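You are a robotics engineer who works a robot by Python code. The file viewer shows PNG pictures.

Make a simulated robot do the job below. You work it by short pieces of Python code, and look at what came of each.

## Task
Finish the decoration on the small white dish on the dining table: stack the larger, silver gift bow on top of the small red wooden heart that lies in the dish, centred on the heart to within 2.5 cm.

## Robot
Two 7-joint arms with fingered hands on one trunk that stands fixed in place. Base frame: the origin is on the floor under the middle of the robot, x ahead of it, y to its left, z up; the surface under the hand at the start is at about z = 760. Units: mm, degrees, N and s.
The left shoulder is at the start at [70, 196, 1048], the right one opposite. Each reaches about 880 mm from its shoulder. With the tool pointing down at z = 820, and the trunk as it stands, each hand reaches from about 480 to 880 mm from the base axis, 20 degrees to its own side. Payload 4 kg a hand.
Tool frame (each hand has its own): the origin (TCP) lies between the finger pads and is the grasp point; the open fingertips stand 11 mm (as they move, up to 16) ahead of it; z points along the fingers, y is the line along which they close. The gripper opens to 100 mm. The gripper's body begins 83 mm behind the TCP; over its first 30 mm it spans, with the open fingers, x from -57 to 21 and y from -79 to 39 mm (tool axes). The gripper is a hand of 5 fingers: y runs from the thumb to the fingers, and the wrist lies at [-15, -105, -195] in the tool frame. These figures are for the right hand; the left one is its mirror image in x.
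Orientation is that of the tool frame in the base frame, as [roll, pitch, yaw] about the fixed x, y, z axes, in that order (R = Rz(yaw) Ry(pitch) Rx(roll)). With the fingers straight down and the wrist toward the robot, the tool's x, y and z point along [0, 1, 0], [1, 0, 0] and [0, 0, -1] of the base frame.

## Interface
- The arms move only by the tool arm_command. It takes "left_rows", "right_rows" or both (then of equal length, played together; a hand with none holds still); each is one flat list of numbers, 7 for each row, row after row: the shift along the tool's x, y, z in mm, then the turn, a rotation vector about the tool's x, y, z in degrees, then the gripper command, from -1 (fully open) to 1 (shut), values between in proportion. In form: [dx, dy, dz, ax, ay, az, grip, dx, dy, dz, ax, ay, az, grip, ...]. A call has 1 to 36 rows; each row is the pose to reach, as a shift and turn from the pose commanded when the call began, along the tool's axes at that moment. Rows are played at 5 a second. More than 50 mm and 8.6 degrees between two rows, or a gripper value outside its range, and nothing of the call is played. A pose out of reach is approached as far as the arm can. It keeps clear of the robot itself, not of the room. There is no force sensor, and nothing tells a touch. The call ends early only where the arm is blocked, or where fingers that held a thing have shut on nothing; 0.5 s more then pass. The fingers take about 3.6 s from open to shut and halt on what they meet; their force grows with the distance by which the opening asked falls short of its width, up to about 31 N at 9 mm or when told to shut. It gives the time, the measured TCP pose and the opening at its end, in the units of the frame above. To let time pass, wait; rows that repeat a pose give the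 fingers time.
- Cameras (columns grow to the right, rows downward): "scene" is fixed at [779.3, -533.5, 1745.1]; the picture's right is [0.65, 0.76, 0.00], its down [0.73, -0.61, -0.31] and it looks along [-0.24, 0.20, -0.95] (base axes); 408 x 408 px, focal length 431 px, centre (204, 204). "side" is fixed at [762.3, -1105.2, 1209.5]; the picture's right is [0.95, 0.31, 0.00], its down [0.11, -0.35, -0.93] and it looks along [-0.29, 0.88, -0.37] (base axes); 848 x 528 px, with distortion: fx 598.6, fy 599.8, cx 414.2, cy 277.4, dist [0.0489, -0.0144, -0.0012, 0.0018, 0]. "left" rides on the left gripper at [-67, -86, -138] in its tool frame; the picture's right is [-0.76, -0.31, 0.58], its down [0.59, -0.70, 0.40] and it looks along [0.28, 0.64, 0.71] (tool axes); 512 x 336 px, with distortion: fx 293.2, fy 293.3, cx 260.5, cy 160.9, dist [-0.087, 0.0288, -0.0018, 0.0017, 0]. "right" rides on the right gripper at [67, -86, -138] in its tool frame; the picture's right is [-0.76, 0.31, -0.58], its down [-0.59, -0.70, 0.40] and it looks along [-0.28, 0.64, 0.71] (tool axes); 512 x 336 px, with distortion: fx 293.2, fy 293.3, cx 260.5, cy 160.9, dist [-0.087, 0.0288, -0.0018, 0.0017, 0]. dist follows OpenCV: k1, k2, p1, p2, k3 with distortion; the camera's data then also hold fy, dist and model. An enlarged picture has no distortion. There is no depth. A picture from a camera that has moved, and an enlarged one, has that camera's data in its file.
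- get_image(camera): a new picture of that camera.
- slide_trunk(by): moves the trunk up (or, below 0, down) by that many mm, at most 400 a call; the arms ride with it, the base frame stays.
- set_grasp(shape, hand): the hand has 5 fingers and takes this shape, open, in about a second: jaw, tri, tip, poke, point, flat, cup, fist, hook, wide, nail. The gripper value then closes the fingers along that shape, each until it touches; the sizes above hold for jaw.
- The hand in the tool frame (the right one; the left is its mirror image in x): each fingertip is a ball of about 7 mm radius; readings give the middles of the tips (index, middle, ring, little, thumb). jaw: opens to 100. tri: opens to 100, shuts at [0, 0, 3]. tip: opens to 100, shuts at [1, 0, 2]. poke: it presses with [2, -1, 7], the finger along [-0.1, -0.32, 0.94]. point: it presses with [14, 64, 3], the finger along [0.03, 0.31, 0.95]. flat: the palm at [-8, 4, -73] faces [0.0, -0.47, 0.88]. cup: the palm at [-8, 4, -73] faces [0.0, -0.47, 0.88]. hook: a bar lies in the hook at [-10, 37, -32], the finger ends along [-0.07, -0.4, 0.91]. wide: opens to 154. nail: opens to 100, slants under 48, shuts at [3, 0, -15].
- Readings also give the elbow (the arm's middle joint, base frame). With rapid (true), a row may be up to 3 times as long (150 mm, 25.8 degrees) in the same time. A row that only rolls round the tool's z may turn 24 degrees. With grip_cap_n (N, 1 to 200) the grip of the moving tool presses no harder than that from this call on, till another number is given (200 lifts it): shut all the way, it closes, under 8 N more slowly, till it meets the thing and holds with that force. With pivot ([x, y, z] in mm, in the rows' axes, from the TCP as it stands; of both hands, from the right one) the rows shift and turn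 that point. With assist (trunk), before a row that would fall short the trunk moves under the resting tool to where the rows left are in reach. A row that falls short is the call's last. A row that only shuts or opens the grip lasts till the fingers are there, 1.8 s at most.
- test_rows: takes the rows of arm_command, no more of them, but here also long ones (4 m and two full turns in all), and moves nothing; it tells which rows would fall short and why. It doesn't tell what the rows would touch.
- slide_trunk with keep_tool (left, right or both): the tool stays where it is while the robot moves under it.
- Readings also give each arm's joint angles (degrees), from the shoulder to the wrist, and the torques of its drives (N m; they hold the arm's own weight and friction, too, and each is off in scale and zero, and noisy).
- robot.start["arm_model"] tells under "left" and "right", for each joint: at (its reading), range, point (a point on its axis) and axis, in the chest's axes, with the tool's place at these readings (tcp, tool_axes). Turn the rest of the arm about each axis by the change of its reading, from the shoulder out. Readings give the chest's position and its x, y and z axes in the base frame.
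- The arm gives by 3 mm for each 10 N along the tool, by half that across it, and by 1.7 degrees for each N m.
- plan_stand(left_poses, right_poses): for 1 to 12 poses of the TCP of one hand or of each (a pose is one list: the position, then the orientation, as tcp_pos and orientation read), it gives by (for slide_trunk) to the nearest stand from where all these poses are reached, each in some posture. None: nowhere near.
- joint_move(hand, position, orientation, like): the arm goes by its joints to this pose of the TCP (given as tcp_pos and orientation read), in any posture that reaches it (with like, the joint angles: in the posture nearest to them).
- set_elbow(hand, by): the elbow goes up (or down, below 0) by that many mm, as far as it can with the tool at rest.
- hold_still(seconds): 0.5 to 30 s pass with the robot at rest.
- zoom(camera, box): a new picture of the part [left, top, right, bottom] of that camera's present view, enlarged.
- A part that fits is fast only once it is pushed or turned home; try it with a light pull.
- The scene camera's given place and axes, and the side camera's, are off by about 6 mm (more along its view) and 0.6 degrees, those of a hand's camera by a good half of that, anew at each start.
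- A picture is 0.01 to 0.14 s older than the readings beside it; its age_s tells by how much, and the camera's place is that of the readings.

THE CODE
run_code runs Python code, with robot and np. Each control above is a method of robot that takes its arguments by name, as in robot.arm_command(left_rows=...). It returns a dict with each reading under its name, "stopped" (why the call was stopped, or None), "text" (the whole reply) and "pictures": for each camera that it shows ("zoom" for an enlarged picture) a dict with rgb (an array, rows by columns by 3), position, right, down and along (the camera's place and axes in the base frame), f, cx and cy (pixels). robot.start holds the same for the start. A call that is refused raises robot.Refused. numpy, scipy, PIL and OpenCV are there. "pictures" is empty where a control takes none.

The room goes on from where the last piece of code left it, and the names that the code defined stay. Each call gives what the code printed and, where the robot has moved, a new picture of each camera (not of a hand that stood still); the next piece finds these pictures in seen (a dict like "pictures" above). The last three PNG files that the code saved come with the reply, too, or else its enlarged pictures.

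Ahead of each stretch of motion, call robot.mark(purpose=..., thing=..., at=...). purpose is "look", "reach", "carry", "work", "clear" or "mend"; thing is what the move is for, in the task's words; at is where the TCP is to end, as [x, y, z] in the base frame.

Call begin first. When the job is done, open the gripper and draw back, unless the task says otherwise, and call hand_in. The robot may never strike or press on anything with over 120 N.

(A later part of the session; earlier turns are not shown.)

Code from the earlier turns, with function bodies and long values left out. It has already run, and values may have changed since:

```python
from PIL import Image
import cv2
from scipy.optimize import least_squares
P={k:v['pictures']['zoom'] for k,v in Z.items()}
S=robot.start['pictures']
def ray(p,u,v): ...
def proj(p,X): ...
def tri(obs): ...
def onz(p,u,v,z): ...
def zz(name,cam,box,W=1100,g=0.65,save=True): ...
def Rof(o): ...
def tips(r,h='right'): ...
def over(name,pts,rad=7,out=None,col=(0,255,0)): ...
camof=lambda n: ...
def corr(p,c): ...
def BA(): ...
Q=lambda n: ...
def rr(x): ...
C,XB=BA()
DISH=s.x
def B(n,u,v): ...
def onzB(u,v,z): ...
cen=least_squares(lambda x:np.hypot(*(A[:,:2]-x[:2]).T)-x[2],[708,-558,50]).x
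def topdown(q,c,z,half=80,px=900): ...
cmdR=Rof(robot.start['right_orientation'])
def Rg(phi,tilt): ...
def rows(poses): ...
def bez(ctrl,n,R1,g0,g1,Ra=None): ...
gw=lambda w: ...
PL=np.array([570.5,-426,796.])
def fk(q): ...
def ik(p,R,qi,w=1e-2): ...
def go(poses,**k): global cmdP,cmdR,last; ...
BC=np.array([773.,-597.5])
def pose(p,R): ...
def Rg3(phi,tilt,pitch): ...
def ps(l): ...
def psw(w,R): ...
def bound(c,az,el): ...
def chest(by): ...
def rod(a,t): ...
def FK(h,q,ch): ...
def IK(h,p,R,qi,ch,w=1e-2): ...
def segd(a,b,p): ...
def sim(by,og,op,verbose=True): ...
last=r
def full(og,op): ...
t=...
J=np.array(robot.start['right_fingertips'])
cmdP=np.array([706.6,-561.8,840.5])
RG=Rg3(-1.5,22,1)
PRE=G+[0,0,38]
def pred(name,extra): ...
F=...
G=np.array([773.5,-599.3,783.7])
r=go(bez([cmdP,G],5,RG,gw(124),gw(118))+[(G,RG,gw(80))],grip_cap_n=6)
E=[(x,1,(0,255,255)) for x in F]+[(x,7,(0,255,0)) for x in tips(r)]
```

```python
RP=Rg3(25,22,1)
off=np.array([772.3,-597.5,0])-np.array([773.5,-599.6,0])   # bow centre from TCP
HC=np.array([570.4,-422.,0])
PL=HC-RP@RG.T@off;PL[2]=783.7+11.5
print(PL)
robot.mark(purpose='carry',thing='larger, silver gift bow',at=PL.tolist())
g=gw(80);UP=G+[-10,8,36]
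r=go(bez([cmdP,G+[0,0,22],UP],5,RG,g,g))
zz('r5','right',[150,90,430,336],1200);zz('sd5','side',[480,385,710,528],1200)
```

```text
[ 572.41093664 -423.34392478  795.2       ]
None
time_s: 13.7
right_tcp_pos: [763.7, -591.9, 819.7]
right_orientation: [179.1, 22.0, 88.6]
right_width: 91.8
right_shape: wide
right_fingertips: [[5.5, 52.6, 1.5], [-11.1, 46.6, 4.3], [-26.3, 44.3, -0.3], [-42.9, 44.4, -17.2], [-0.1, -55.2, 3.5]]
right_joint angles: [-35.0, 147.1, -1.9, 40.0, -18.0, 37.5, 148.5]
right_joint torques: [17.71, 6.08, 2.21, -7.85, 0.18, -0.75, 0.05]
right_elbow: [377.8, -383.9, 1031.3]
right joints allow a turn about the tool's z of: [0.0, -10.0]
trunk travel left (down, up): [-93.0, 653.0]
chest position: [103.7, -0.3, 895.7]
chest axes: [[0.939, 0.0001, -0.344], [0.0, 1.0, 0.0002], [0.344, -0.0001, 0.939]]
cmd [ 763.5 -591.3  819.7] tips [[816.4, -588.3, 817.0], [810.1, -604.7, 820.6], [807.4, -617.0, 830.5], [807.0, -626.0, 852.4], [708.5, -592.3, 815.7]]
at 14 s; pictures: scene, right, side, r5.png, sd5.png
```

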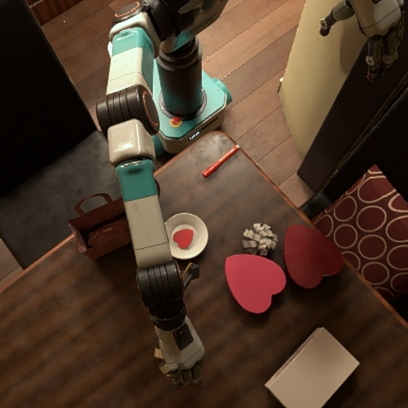

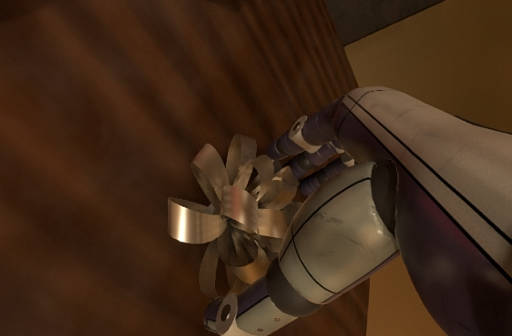

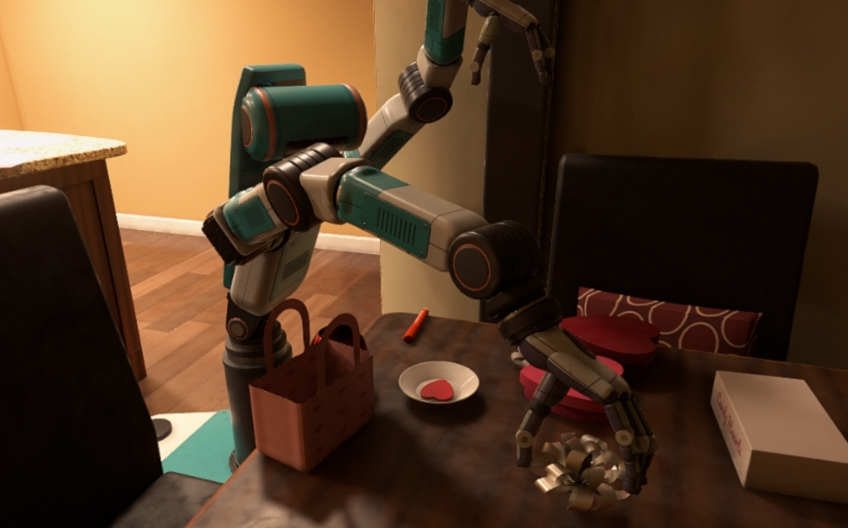

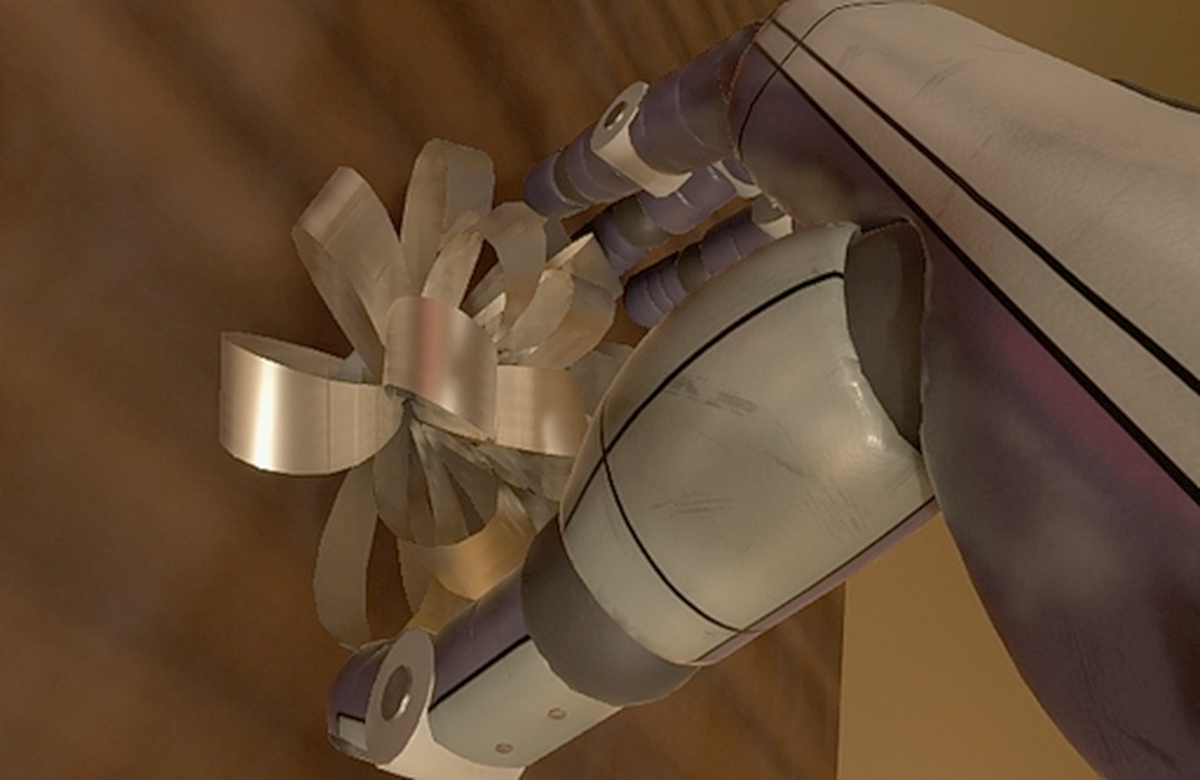

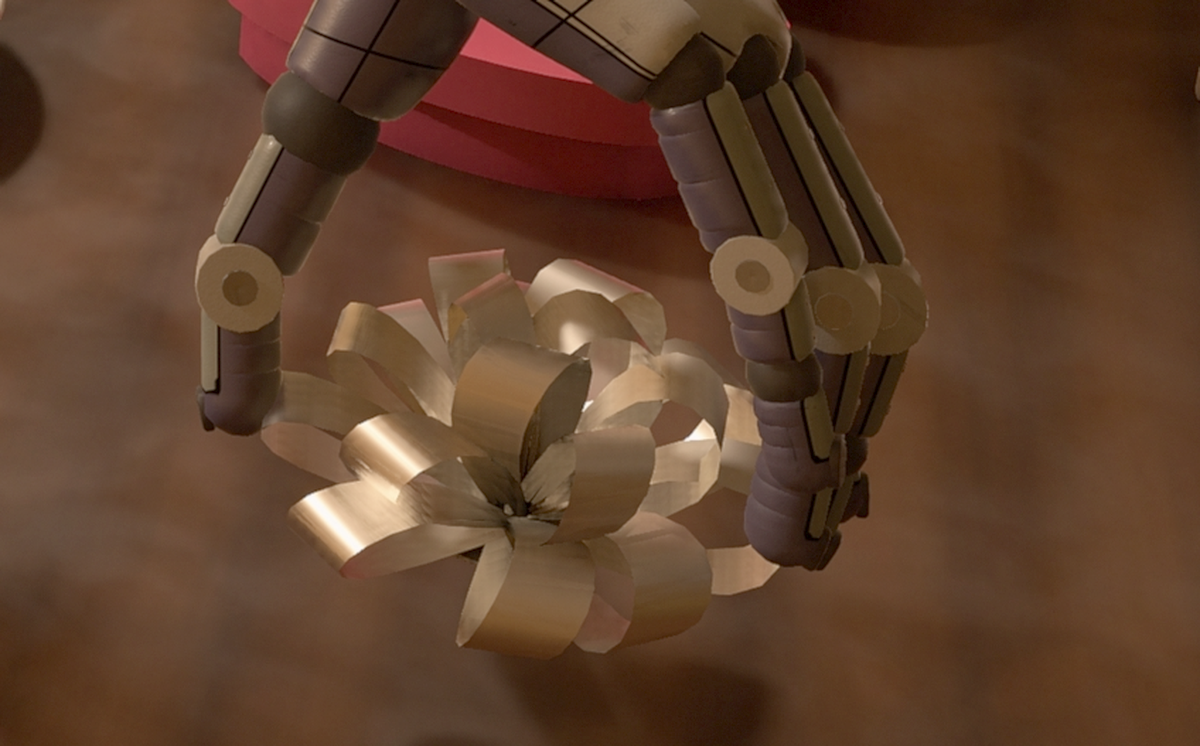

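```python
OV=PL+[0,0,24]
path=bez([cmdP,(cmdP+PL)/2+[0,0,32],PL+[0,0,62],OV],15,RP,g,g)
t=robot.test_rows(right_rows=rows(path+[(PL,RP,g)]+[(PL+[0,0,z],RP,g) for z in (30,70,110,150)]));print(t['text'].split('\n')[0])
assert 'every row' in t['text']
print(np.array([p for p,_,_ in path]).round().tolist())
r=go(path)
zz('r6','right',[100,90,400,336],1200,save=False);zz('sd6','side',[330,300,540,435],1300,save=False)
ring=[np.array([DISH[0]+DISH[3]*np.cos(a),DISH[1]+DISH[3]*np.sin(a),DISH[2]]) for a in np.arange(0,6.28,.5236)]
E=[(x,.6,(0,255,255)) for x in ring+[XB['tip'],XB['notch']]]+[(x,7,(0,255,0)) for x in tips(r)]+[(np.array([570.4,-422.5,772.3+24.]),1,(255,0,255))]
pred('r6',E);pred('sd6',E)
```

```text
every row is in reach
[[761.0, -589.0, 820.0], [754.0, -583.0, 822.0], [743.0, -573.0, 824.0], [729.0, -561.0, 827.0], [712.0, -546.0, 830.0], [694.0, -530.0, 833.0], [675.0, -513.0, 836.0], [655.0, -496.0, 839.0], [635.0, -479.0, 841.0], [617.0, -462.0, 842.0], [600.0, -448.0, 841.0], [586.0, -435.0, 837.0], [576.0, -427.0, 831.0], [573.0, -424.0, 823.0], [572.0, -423.0, 819.0]]
None
time_s: 17.0
right_tcp_pos: [573.2, -424.0, 819.4]
right_orientation: [178.9, 21.9, 114.8]
right_width: 91.8
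right_shape: wide
right_fingertips: [[5.5, 52.6, 1.5], [-11.1, 46.6, 4.3], [-26.3, 44.3, -0.3], [-42.9, 44.4, -17.2], [-0.1, -55.2, 3.5]]
right_joint angles: [15.1, 146.0, -18.0, 114.1, -38.4, 12.1, 147.7]
right_joint torques: [8.97, 8.65, 5.05, -6.04, 0.13, -0.76, 0.02]
right_elbow: [177.9, -397.3, 1167.3]
right joints allow a turn about the tool's z of: [0.0, -350.0]
trunk travel left (down, up): [-93.0, 653.0]
chest position: [103.7, -0.5, 895.9]
chest axes: [[0.939, 0.0002, -0.3438], [0.0, 1.0, 0.0005], [0.3438, -0.0004, 0.939]]
cmd [ 572.4 -423.3  819.2] tips [[618.9, -397.5, 816.9], [620.4, -414.9, 820.4], [623.5, -427.2, 830.3], [627.1, -435.5, 852.1], [523.9, -448.7, 815.2]]
at 17 s; pictures: scene, right, side, r6.png, sd6.png
```

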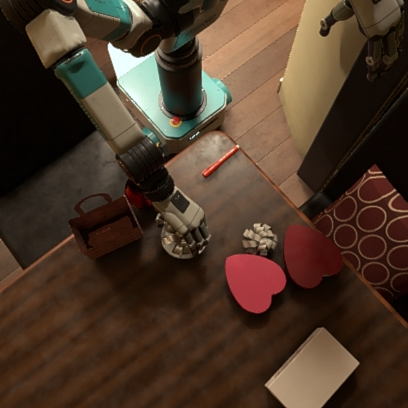

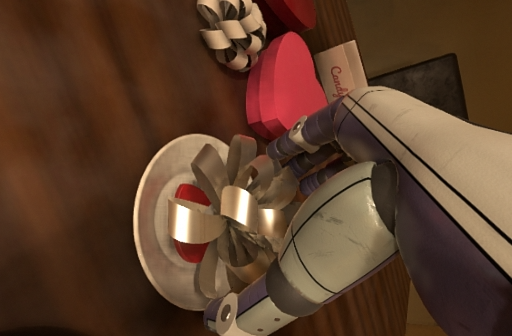

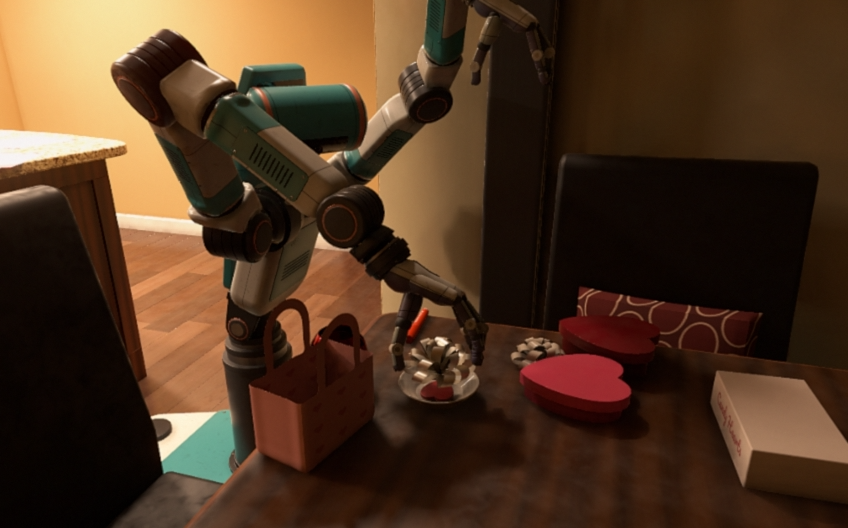

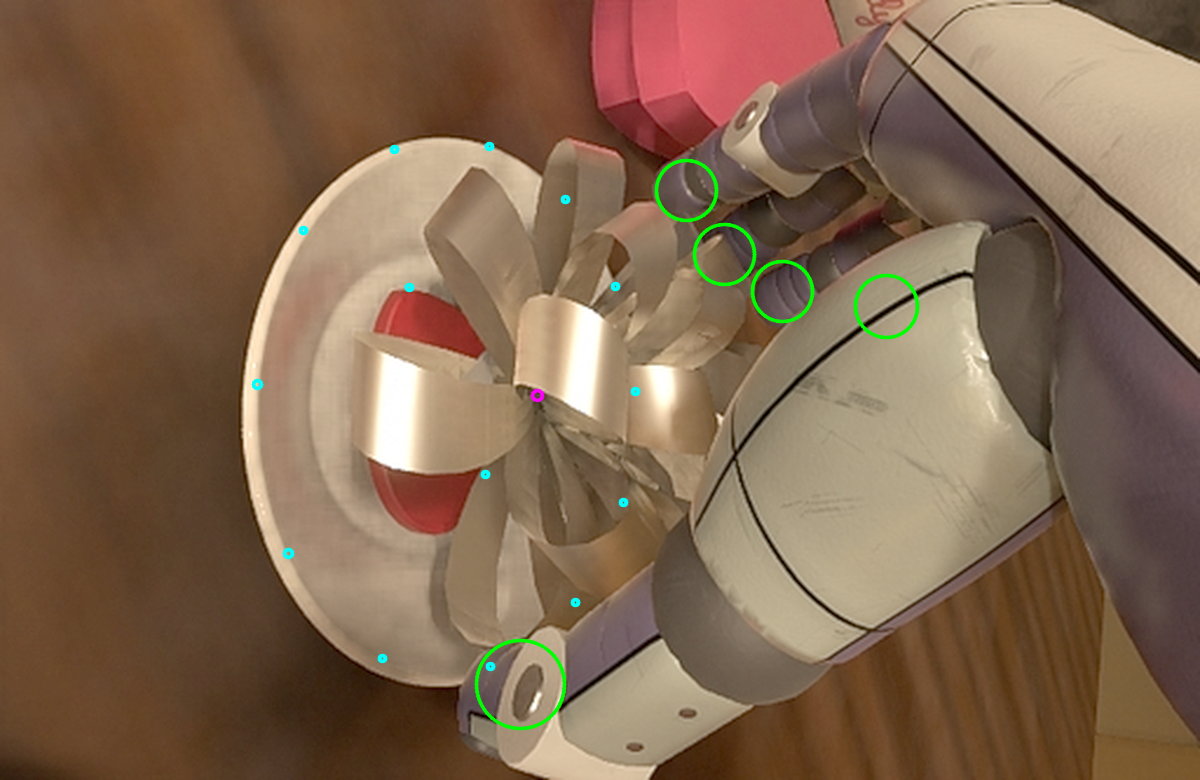

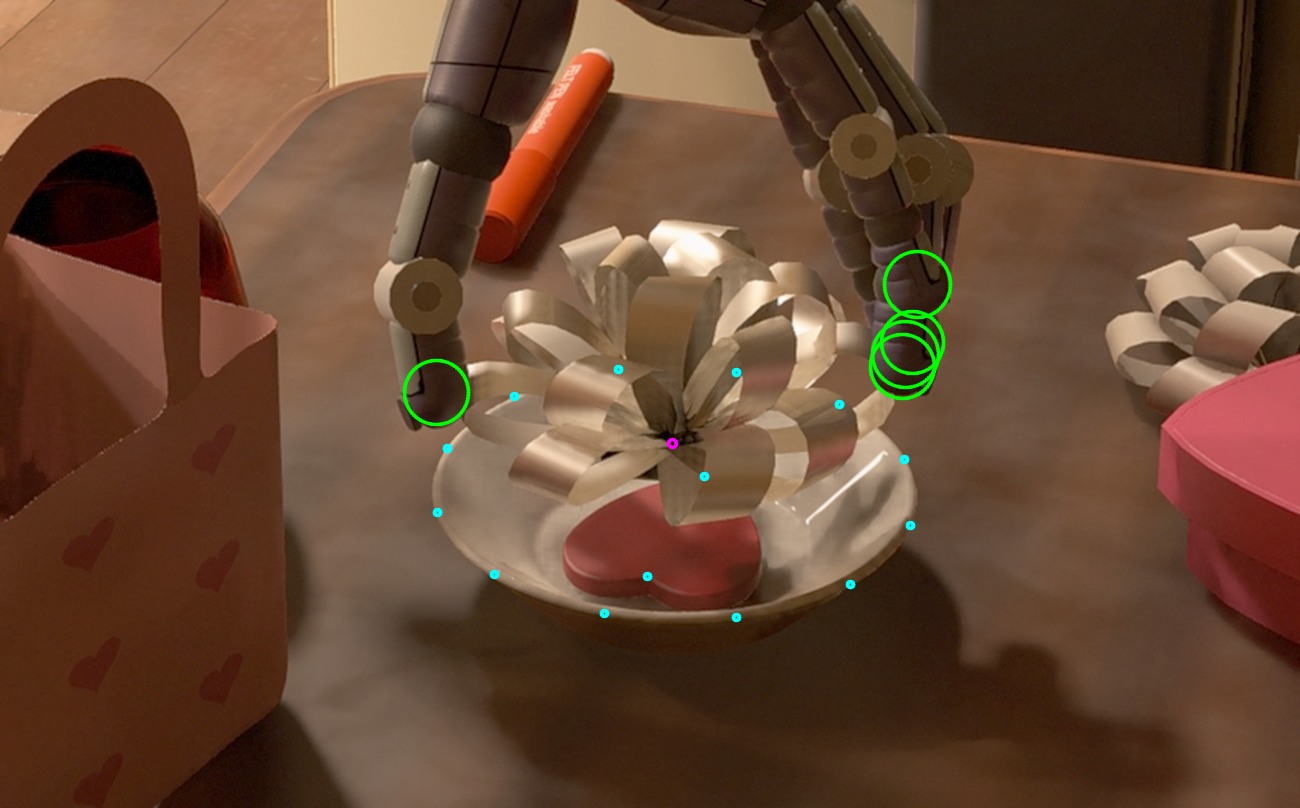

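```python
PL=np.array([571.8,-423.3,796.3])
robot.mark(purpose='carry',thing='larger, silver gift bow',at=PL.tolist())
r=go(bez([cmdP,PL],5,RP,g,g))
zz('r7','right',[100,90,400,336],1200,save=False);zz('sd7','side',[370,330,512,420],1400,save=False)
E=[(x,.4,(0,255,255)) for x in ring+[XB['tip'],XB['notch']]]+[(np.array([570.4,-422.5,772.3]),.6,(255,0,255))]
pred('r7',E);pred('sd7',E)
```

```text
None
time_s: 18.4
right_tcp_pos: [571.7, -423.0, 797.3]
right_orientation: [179.0, 22.0, 114.8]
right_width: 91.4
right_shape: wide
right_fingertips: [[5.5, 52.6, 1.5], [-11.1, 46.6, 4.3], [-26.3, 44.3, -0.3], [-42.9, 44.4, -17.2], [-0.8, -54.9, 3.0]]
right_joint angles: [12.4, 146.5, -19.1, 115.6, -38.4, 7.7, 147.6]
right_joint torques: [7.7, 8.39, 3.68, -4.4, 0.14, -0.26, 0.09]
right_elbow: [189.4, -392.7, 1165.6]
right joints allow a turn about the tool's z of: [0.0, -350.0]
trunk travel left (down, up): [-93.0, 653.0]
chest position: [103.5, -0.1, 896.0]
chest axes: [[0.9391, 0.0, -0.3436], [0.0, 1.0, -0.0001], [0.3436, 0.0001, 0.9391]]
cmd [ 571.8 -423.3  796.3] tips [[617.4, -396.5, 794.7], [618.9, -414.0, 798.2], [622.0, -426.2, 808.1], [625.6, -434.5, 830.0], [522.9, -448.0, 793.9]]
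at 18 s; pictures: scene, right, side, r7.png, sd7.png
```

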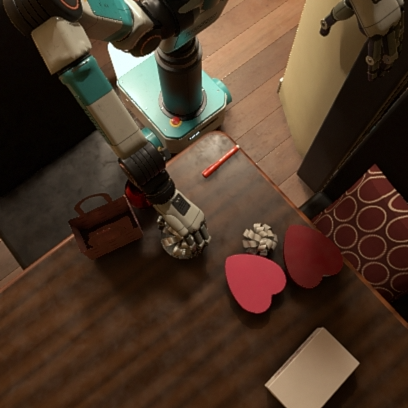

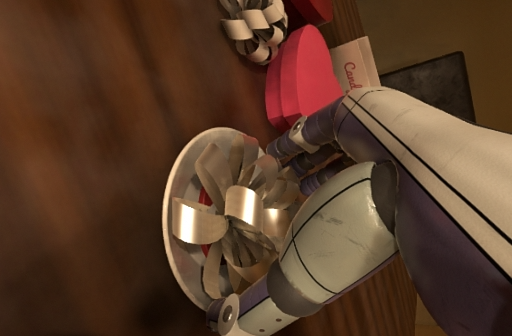

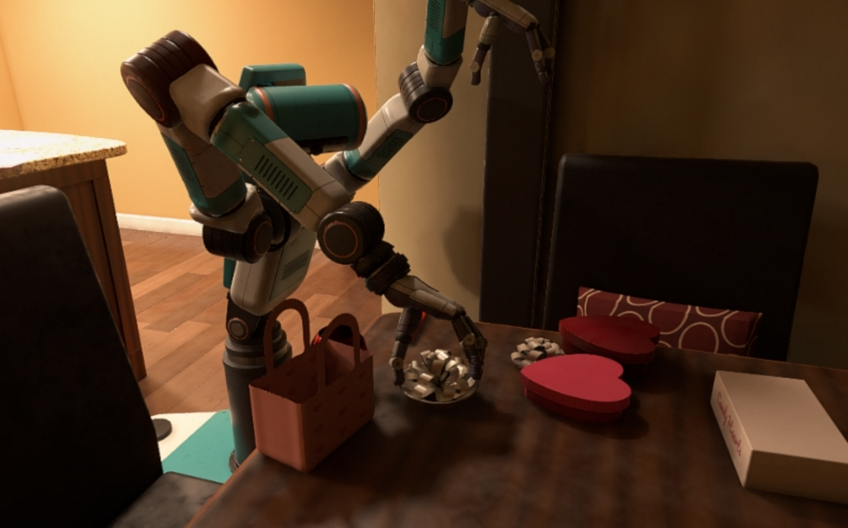

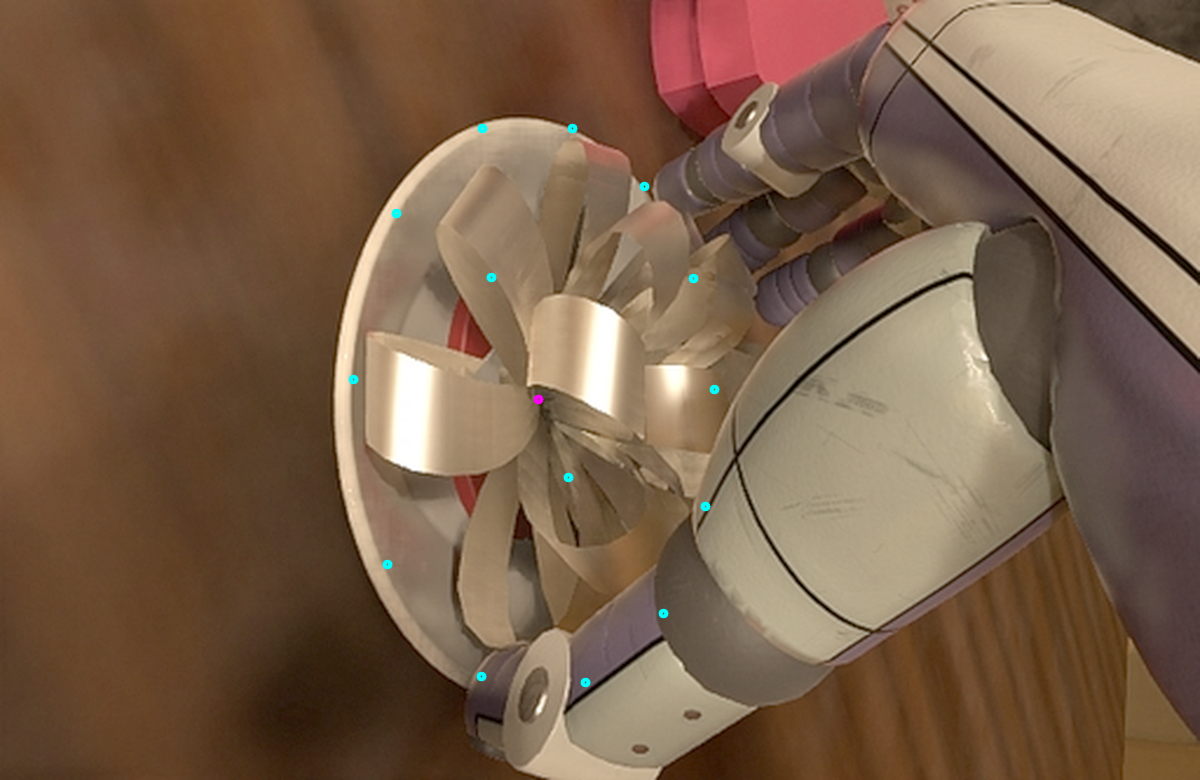

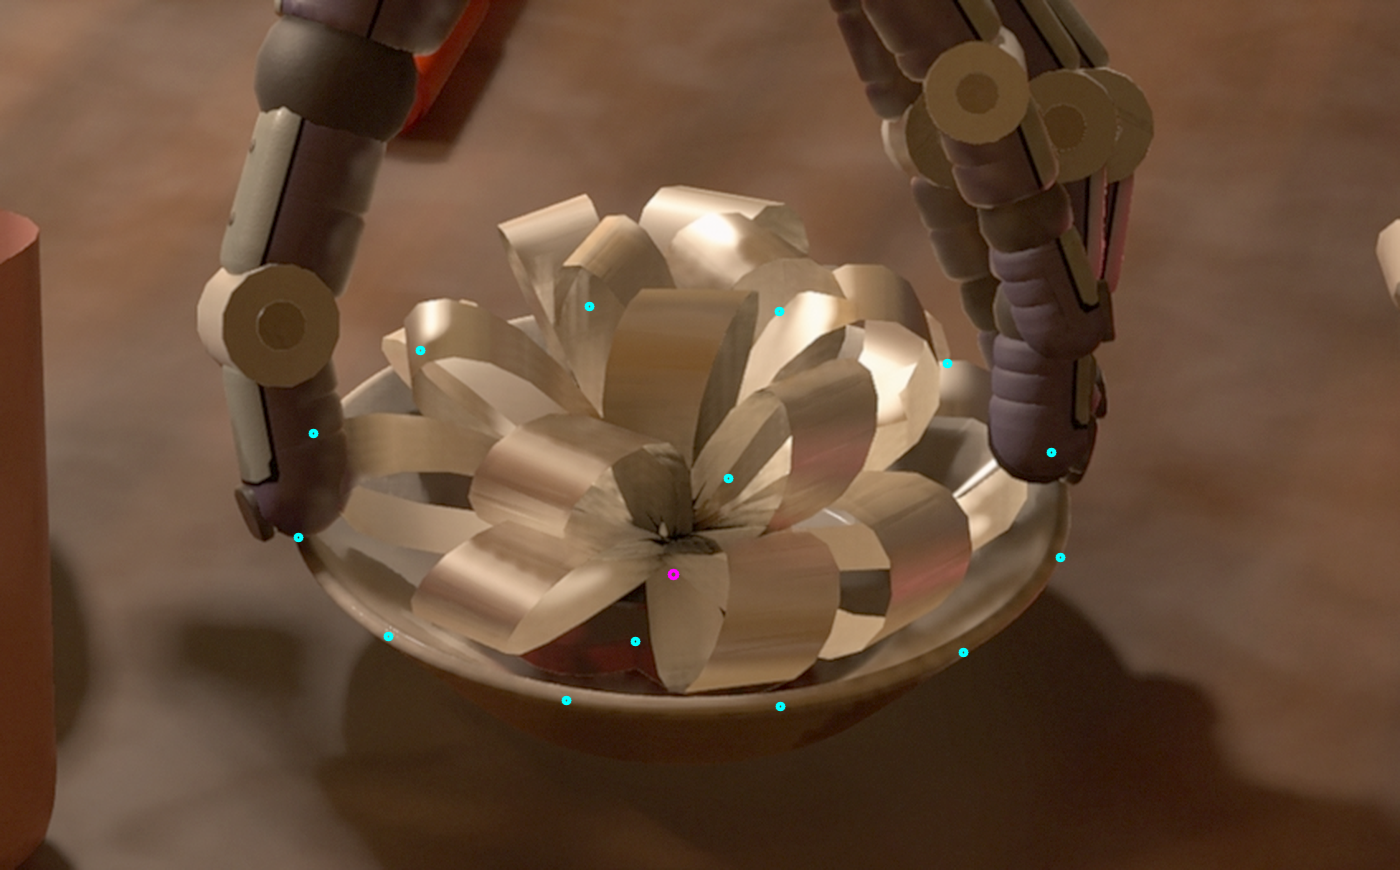

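```python
END=np.array([535.,-365.,965.]);go_=gw(118)
path=[(PL+[0,0,1.5],RP,gw(98)),(PL+[0,0,1.5],RP,go_)]+bez([PL+[0,0,1.5],PL+[0,0,90],PL+[0,0,130],END],11,RP,go_,go_)
t=robot.test_rows(right_rows=rows(path));print(t['text'].split('\n')[0])
print(np.array([p for p,_,_ in path]).round().tolist())
assert 'every row' in t['text']
robot.mark(purpose='clear',thing='larger, silver gift bow',at=END.tolist())
r=go(path)
zz('sc8','scene',[150,203,218,271],1100,save=False);zz('sd8','side',[370,330,512,420],1400,save=False)
u,v=proj(corr(robot.get_image(camera='right')['pictures']['right'],C['right']),np.array([570,-422,785.]))[0];print(u,v)
zz('r8','right',[int(max(0,u-90)),int(max(0,min(v-60,216))),int(min(512,u+90)),int(min(336,v+60))],1200,save=False)
E=[(np.array([570.4,-423.2,772.3]),.6,(255,0,255))]+[(x,.4,(0,255,255)) for x in [XB['tip'],XB['notch']]]
for n in ('sc8','sd8','r8'): pred(n,E)
```

```text
every row is in reach
[[572.0, -423.0, 798.0], [572.0, -423.0, 798.0], [572.0, -423.0, 802.0], [572.0, -423.0, 815.0], [572.0, -423.0, 833.0], [571.0, -422.0, 856.0], [570.0, -420.0, 881.0], [566.0, -414.0, 907.0], [559.0, -403.0, 929.0], [551.0, -390.0, 945.0], [543.0, -377.0, 956.0], [537.0, -368.0, 963.0], [535.0, -365.0, 965.0]]
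None
time_s: 22.2
right_tcp_pos: [535.1, -366.4, 965.4]
right_orientation: [178.9, 22.0, 114.7]
right_width: 118.2
right_shape: wide
right_fingertips: [[6.3, 64.6, -6.1], [-11.2, 66.2, -1.2], [-26.0, 66.6, -5.9], [-42.9, 61.2, -27.2], [0.0, -66.3, -1.5]]
right_joint angles: [31.8, 142.8, -1.6, 111.6, -49.8, 41.7, 165.7]
right_joint torques: [5.33, 8.02, 5.91, -6.67, 0.03, -0.72, 0.03]
right_elbow: [95.1, -406.5, 1163.8]
right joints allow a turn about the tool's z of: [0.0, -120.0]
trunk travel left (down, up): [-93.0, 653.0]
chest position: [103.8, -0.2, 895.5]
chest axes: [[0.9388, 0.0001, -0.3444], [-0.0001, 1.0, 0.0001], [0.3444, -0.0001, 0.9388]]
cmd [ 535. -365.  965.] tips [[590.1, -331.7, 969.8], [599.2, -347.3, 971.9], [604.4, -358.1, 981.8], [602.4, -367.5, 1007.8], [474.8, -394.0, 965.6]]
156.27012998324574 256.2409093430165
at 22 s; pictures: scene, right, side, sc8.png, sd8.png, r8.png
```

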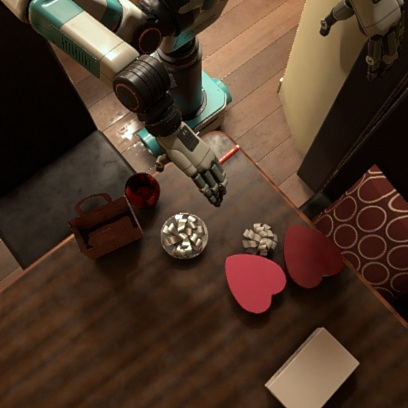

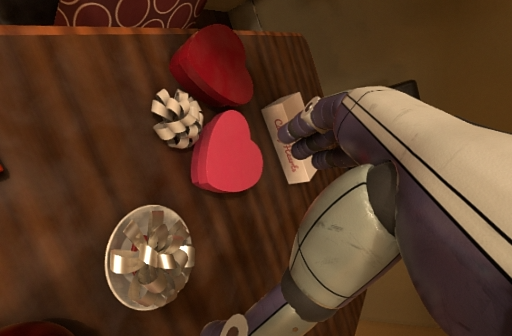

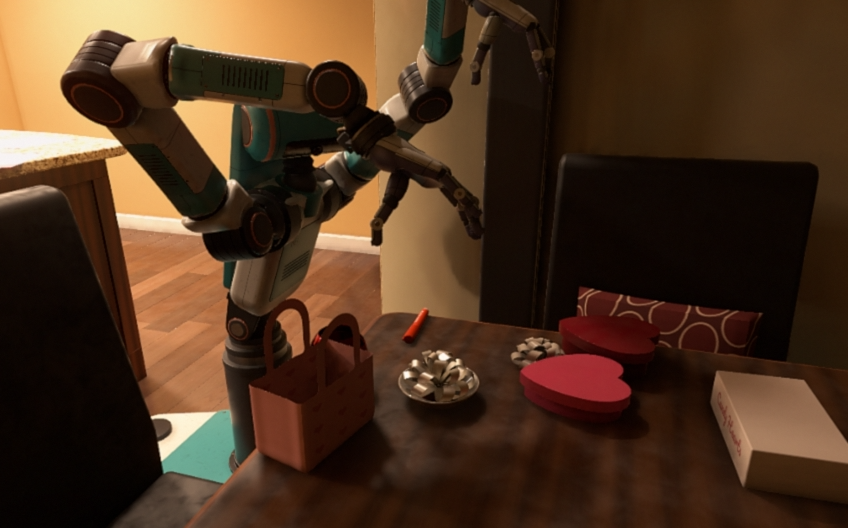

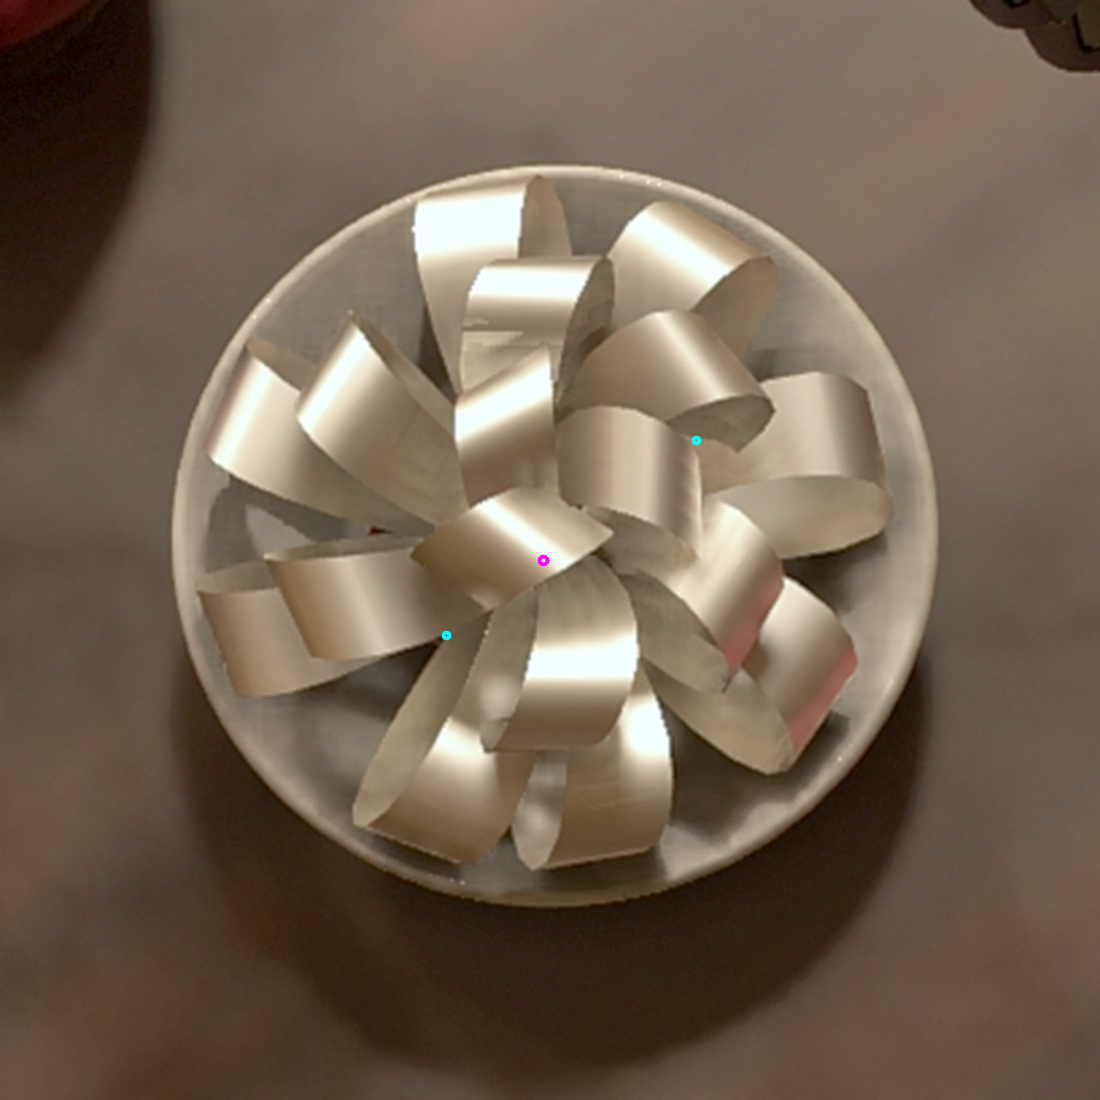

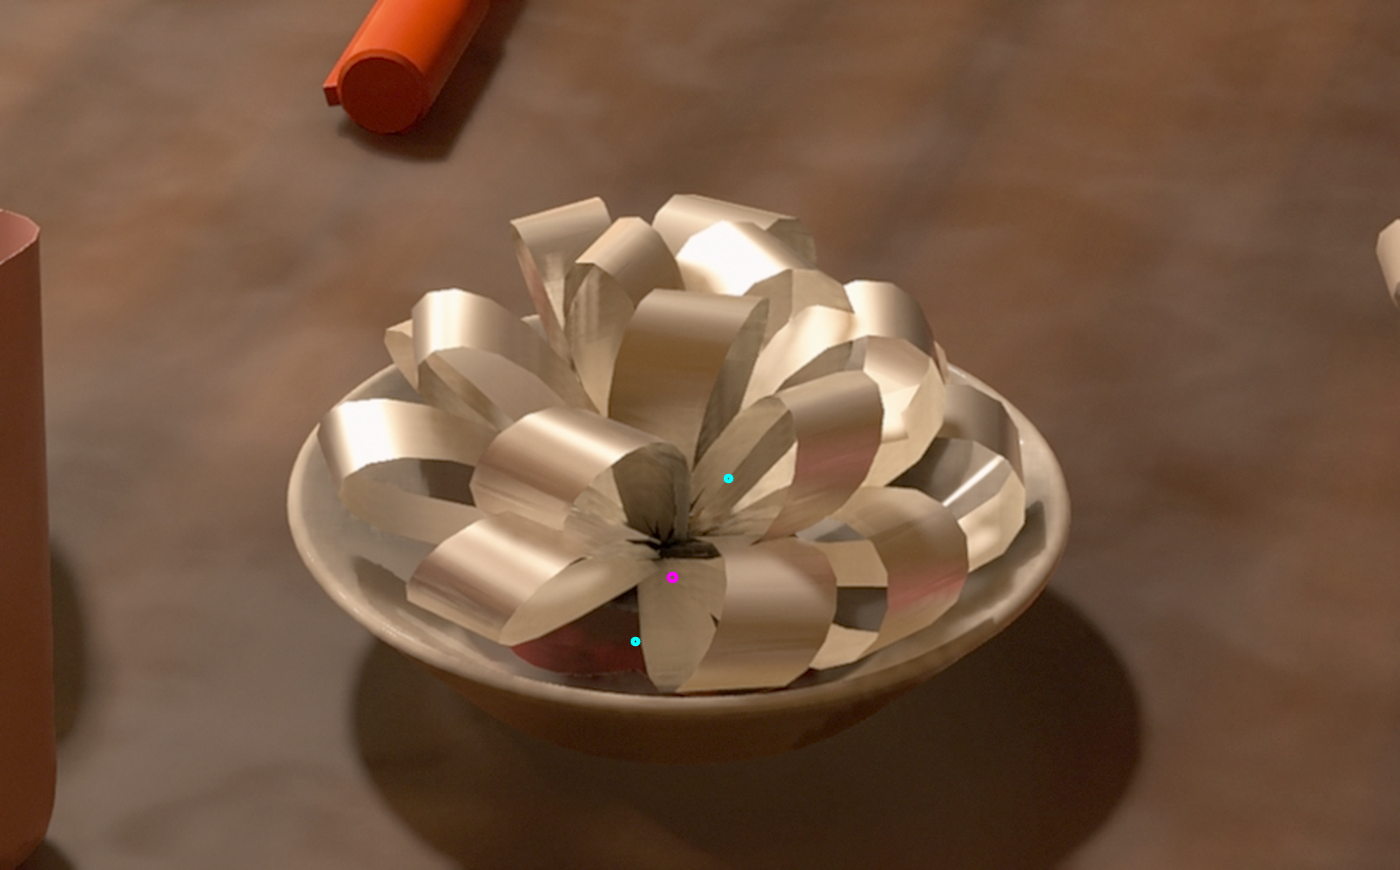

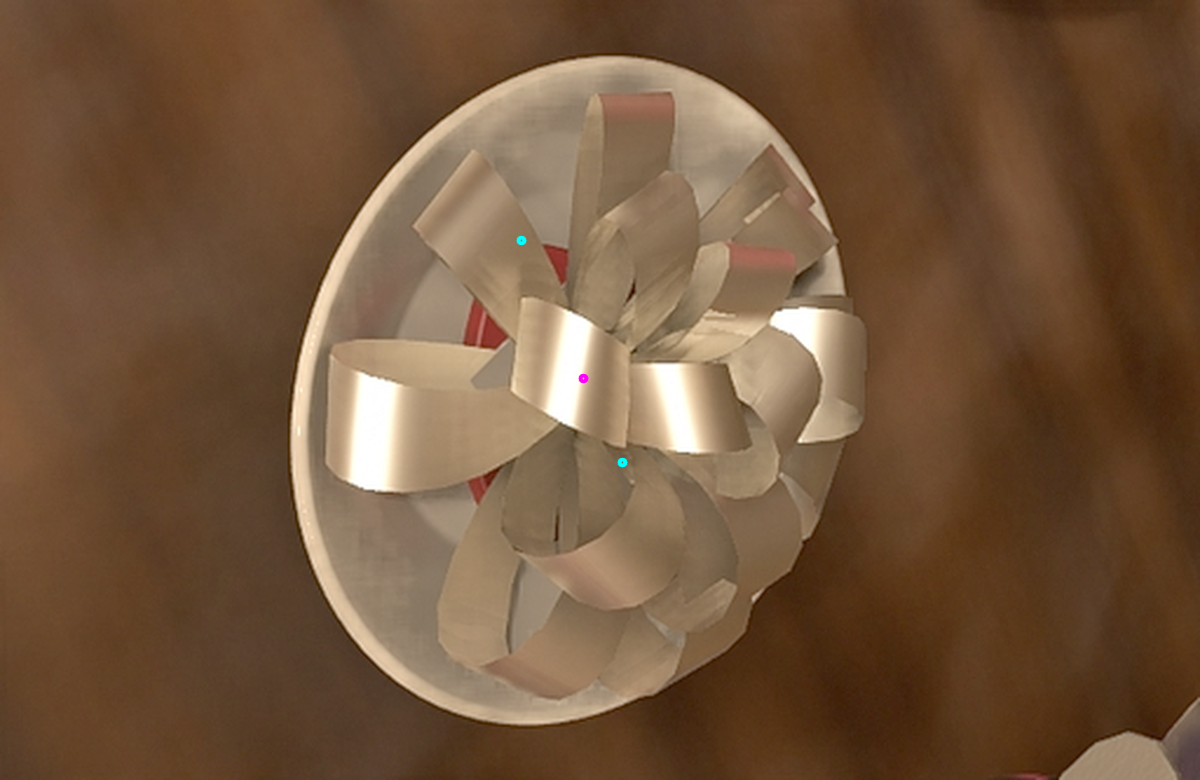

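```python
l8={'L':[(199,590),(243,694)],'UL':[(207,450),(250,339)],'U':[(425,194),(540,177)],'UR':[(660,202),(775,262)],'R':[(866,388),(891,505)],'LR':[(857,660),(786,769)],'D':[(655,850),(535,868)],'LL':[(466,862),(354,818)]}
dz=12
A8=np.array([onz(Q('sc8'),u,v,778+dz) for k in l8 for u,v in l8[k]])
c8=least_squares(lambda x:np.hypot(*(A8[:,:2]-x[:2]).T)-x[2],[570,-422,50]).x;print('bow centre',c8.round(1),'offset',np.hypot(c8[0]-570.4,c8[1]+423.2).round(1))
def zat(q,u,v,xy):
    o,d=ray(q,u,v);t=(np.array(xy)-o[:2])@d[:2]/(d[:2]@d[:2]);return (o+t*d).round(1)
print('root before',zat(*B('sd_bow',580,474),cen[:2]),' after',zat(Q('sd8'),668,549,c8[:2]))
print('corner A before',tri([B('sc_bow',435,580),B('sd_bow',525,220)]),'after',tri([(Q('sc8'),412,553),(Q('sd8'),648,292)]))
print('L1 before',tri([B('sc_bow',212,655),B('sd_bow',313,563)]),'after',tri([(Q('sc8'),243,694),(Q('sd8'),501,638)]))
print('L0 before',tri([B('sc_bow',215,510),B('sd_bow',237,486)]),'after',tri([(Q('sc8'),199,590),(Q('sd8'),407,595)]))
print('LL1 before',tri([B('sc_bow',280,838),B('sd_bow',483,660)]),'after',tri([(Q('sc8'),354,818),(Q('sd8'),668,690)]))
print('R0 before',tri([B('sc_bow',1012,582),B('r_bow',500,97)]),'after',tri([(Q('sc8'),866,388),(Q('r8'),596,95)]))
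print('U1 before',tri([B('sc_bow',775,192),B('r_bow',287,320)]),'after',tri([(Q('sc8'),540,177),(Q('r8'),330,352)]))
# close look under the bow
zz('sd9','side',[415,378,463,408],1400,.35)
zz('r9','right',[120,235,165,280],1200,.7)
a=S['scene']['rgb'];b=robot.get_image(camera='scene')['pictures']['scene']['rgb']
Image.fromarray(np.hstack([a,b,np.clip(abs(a.astype(int)-b)*3,0,255).astype(np.uint8)])).save('diff.png')
```

```text
bow centre [ 569.6 -421.4   49.8] offset 2.0
root before [ 707.9 -558.6  762.6]  after [ 569.2 -421.5  775.5]
corner A before (array([ 698.3, -573.9,  812.4]), [1.7, 1.7]) after (array([ 571.1, -442.5,  828.1]), [0.7, 0.7])
L1 before (array([ 681.5, -602.2,  776.6]), [1.3, 1.3]) after (array([ 560.9, -469.8,  788.4]), [1.0, 1.0])
L0 before (array([ 668.8, -591.3,  776.6]), [0.5, 0.5]) after (array([ 545.9, -465.3,  789.5]), [0.6, 0.6])
LL1 before (array([ 703.9, -609.2,  773.6]), [1.2, 1.2]) after (array([ 583.8, -468.5,  784. ]), [1.2, 1.2])
R0 before (array([ 739.4, -521.2,  780.3]), [0.5, 0.5]) after (array([ 584.2, -374.3,  790.1]), [0.3, 0.3])
U1 before (array([ 683.2, -513.5,  770.7]), [0.2, 0.2]) after (array([ 528.8, -389. ,  784.4]), [0.3, 0.3])
at 22 s; pictures: sd9.png, r9.png, diff.png
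```

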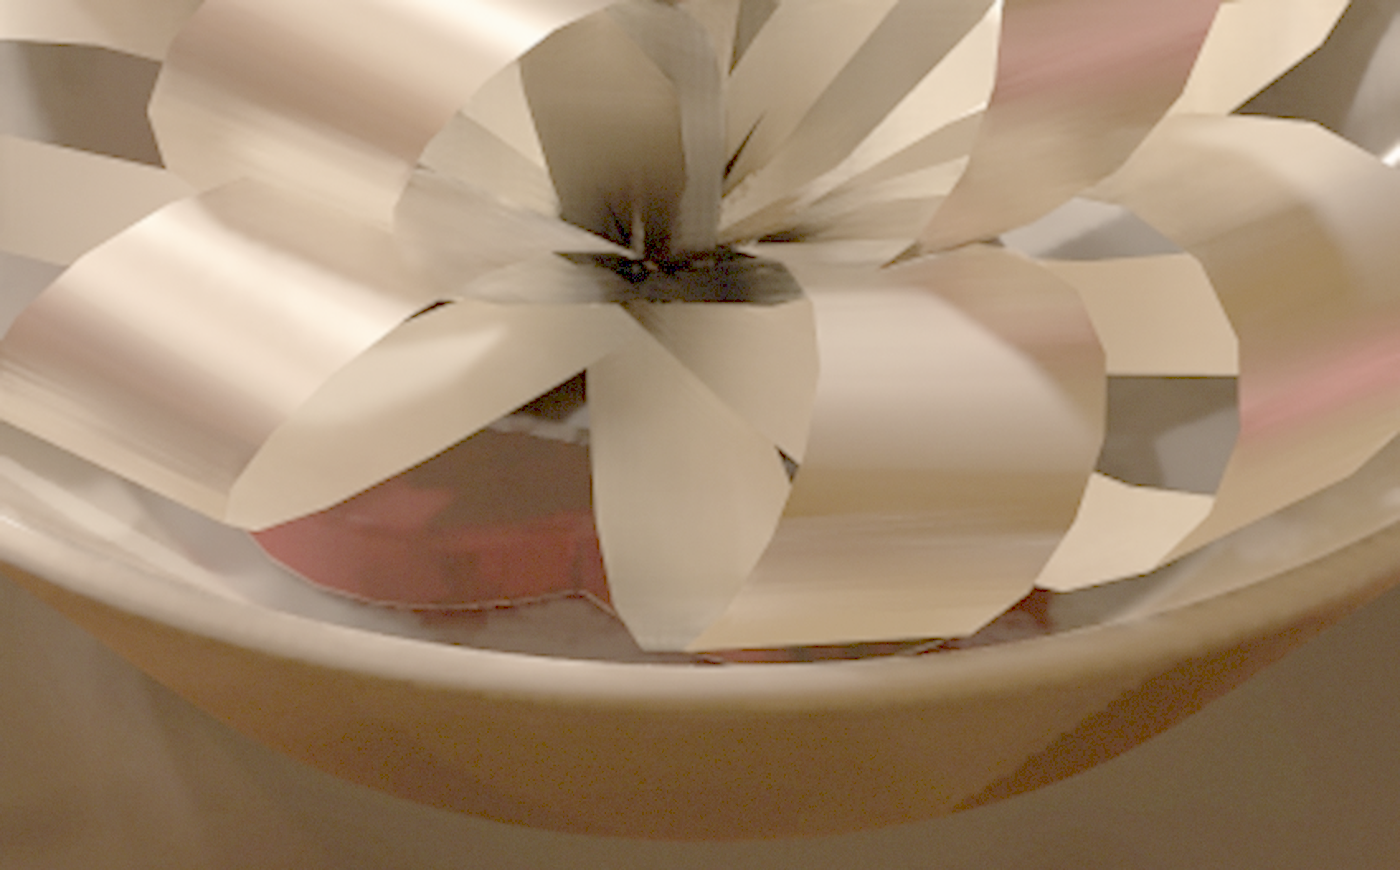

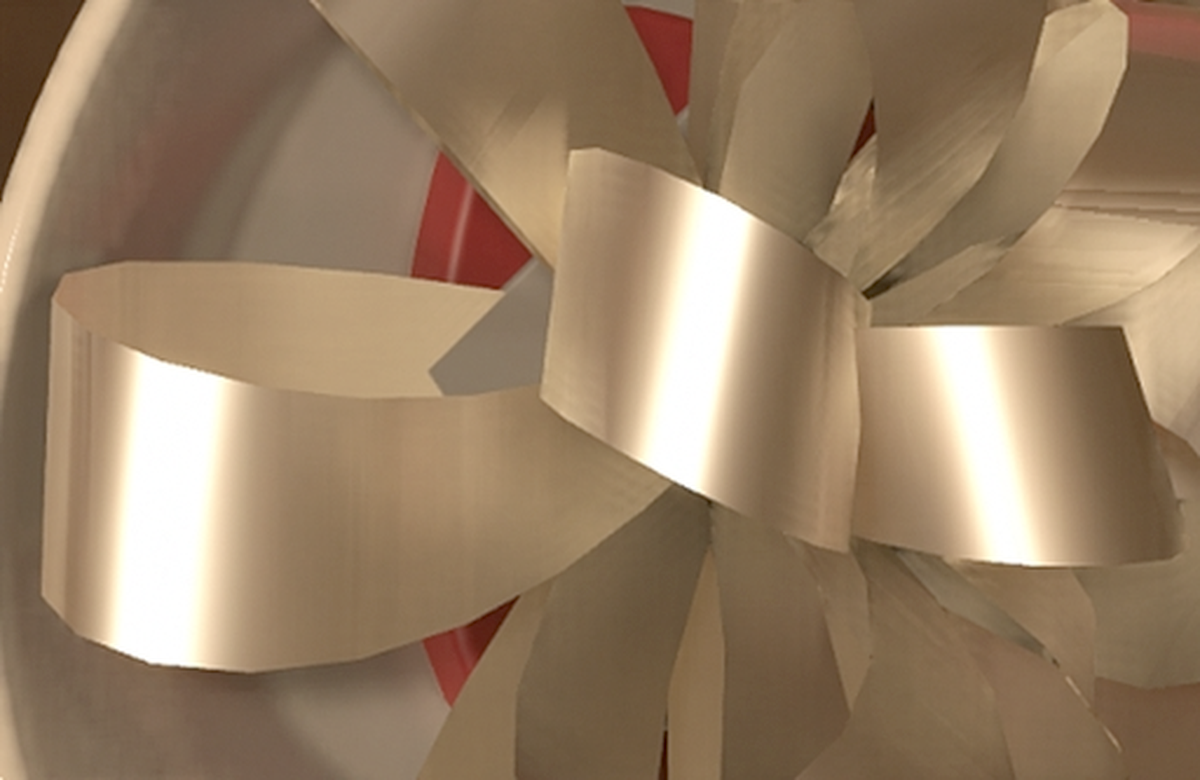

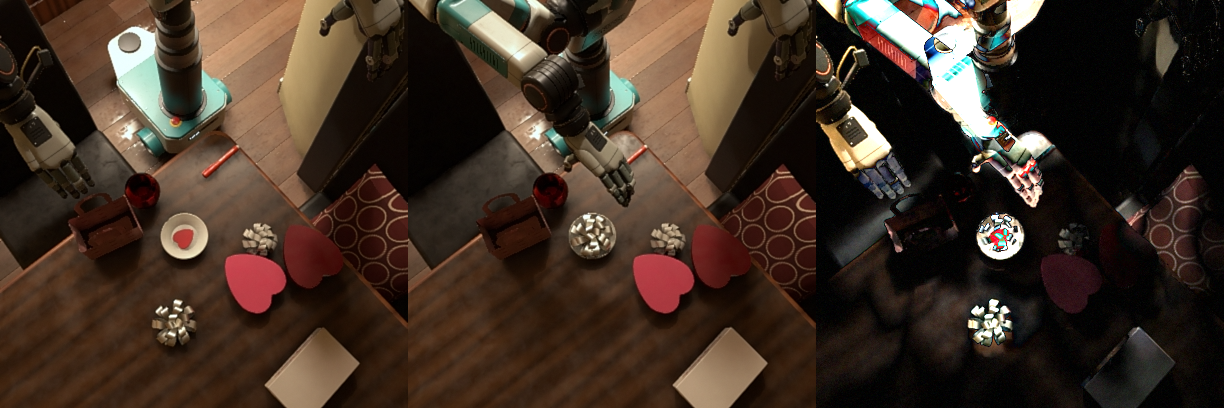

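```python
a=P['sc_dish']['rgb'].astype(int);m=((a[...,0]>125)&(a[...,0]>2.2*a[...,1])).astype(np.uint8)
cs,_=cv2.findContours(m,cv2.RETR_EXTERNAL,cv2.CHAIN_APPROX_NONE);c=max(cs,key=cv2.contourArea)[:,0]
HO=np.array([onz(Q('sc_dish'),u+.5,v+.5,772.3) for u,v in c[::4]])
for z in (771,772,773,774,775,776,777):
    k=onz(Q('r9'),428,372,z)[:2]-c8[:2]
    e1=onz(Q('sd9'),492,420,z)[:2]-c8[:2];e2=onz(Q('sd9'),586,434,z)[:2]-c8[:2]
    d=(e2-e1)/np.linalg.norm(e2-e1);n=np.array([d[1],-d[0]])
    print(z,'corner r',np.hypot(*k).round(1),'az',np.degrees(np.arctan2(k[1],k[0])).round(),'=> half side',(np.hypot(*k)/2**.5).round(1),'| edge dist',(e1@n).round(1),'az',np.degrees(np.arctan2(n[1],n[0])).round(),e1.round(1),e2.round(1))
print('card corner on table',tri([(Q('r2'),502,365),(Q('r3'),287,298)]),BC)
for n in ('sd9','r9'): pred(n,[(x,.1,(0,255,255)) for x in HO])
```

```text
771 corner r 19.8 az 149.0 => half side 14.0 | edge dist 9.2 az -87.0 [-7.3 -9.6] [-2.1 -9.3]
772 corner r 20.4 az 148.0 => half side 14.4 | edge dist 10.9 az -88.0 [ -6.8 -11.1] [ -1.7 -10.9]
773 corner r 21.0 az 148.0 => half side 14.9 | edge dist 12.4 az -88.0 [ -6.4 -12.6] [ -1.3 -12.4]
774 corner r 21.7 az 148.0 => half side 15.3 | edge dist 13.9 az -87.0 [ -5.9 -14.2] [ -0.8 -13.9]
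775 corner r 22.3 az 148.0 => half side 15.7 | edge dist 15.5 az -88.0 [ -5.5 -15.7] [ -0.4 -15.5]
776 corner r 22.9 az 148.0 => half side 16.2 | edge dist 17.0 az -88.0 [ -5.  -17.2] [  0.1 -17. ]
777 corner r 23.5 az 148.0 => half side 16.6 | edge dist 18.5 az -88.0 [ -4.6 -18.7] [  0.5 -18.5]
card corner on table (array([ 773.7, -582.6,  755.9]), [0.1, 0.1]) [ 773.  -597.5]
at 22 s; pictures: sd9.png, r9.png
```

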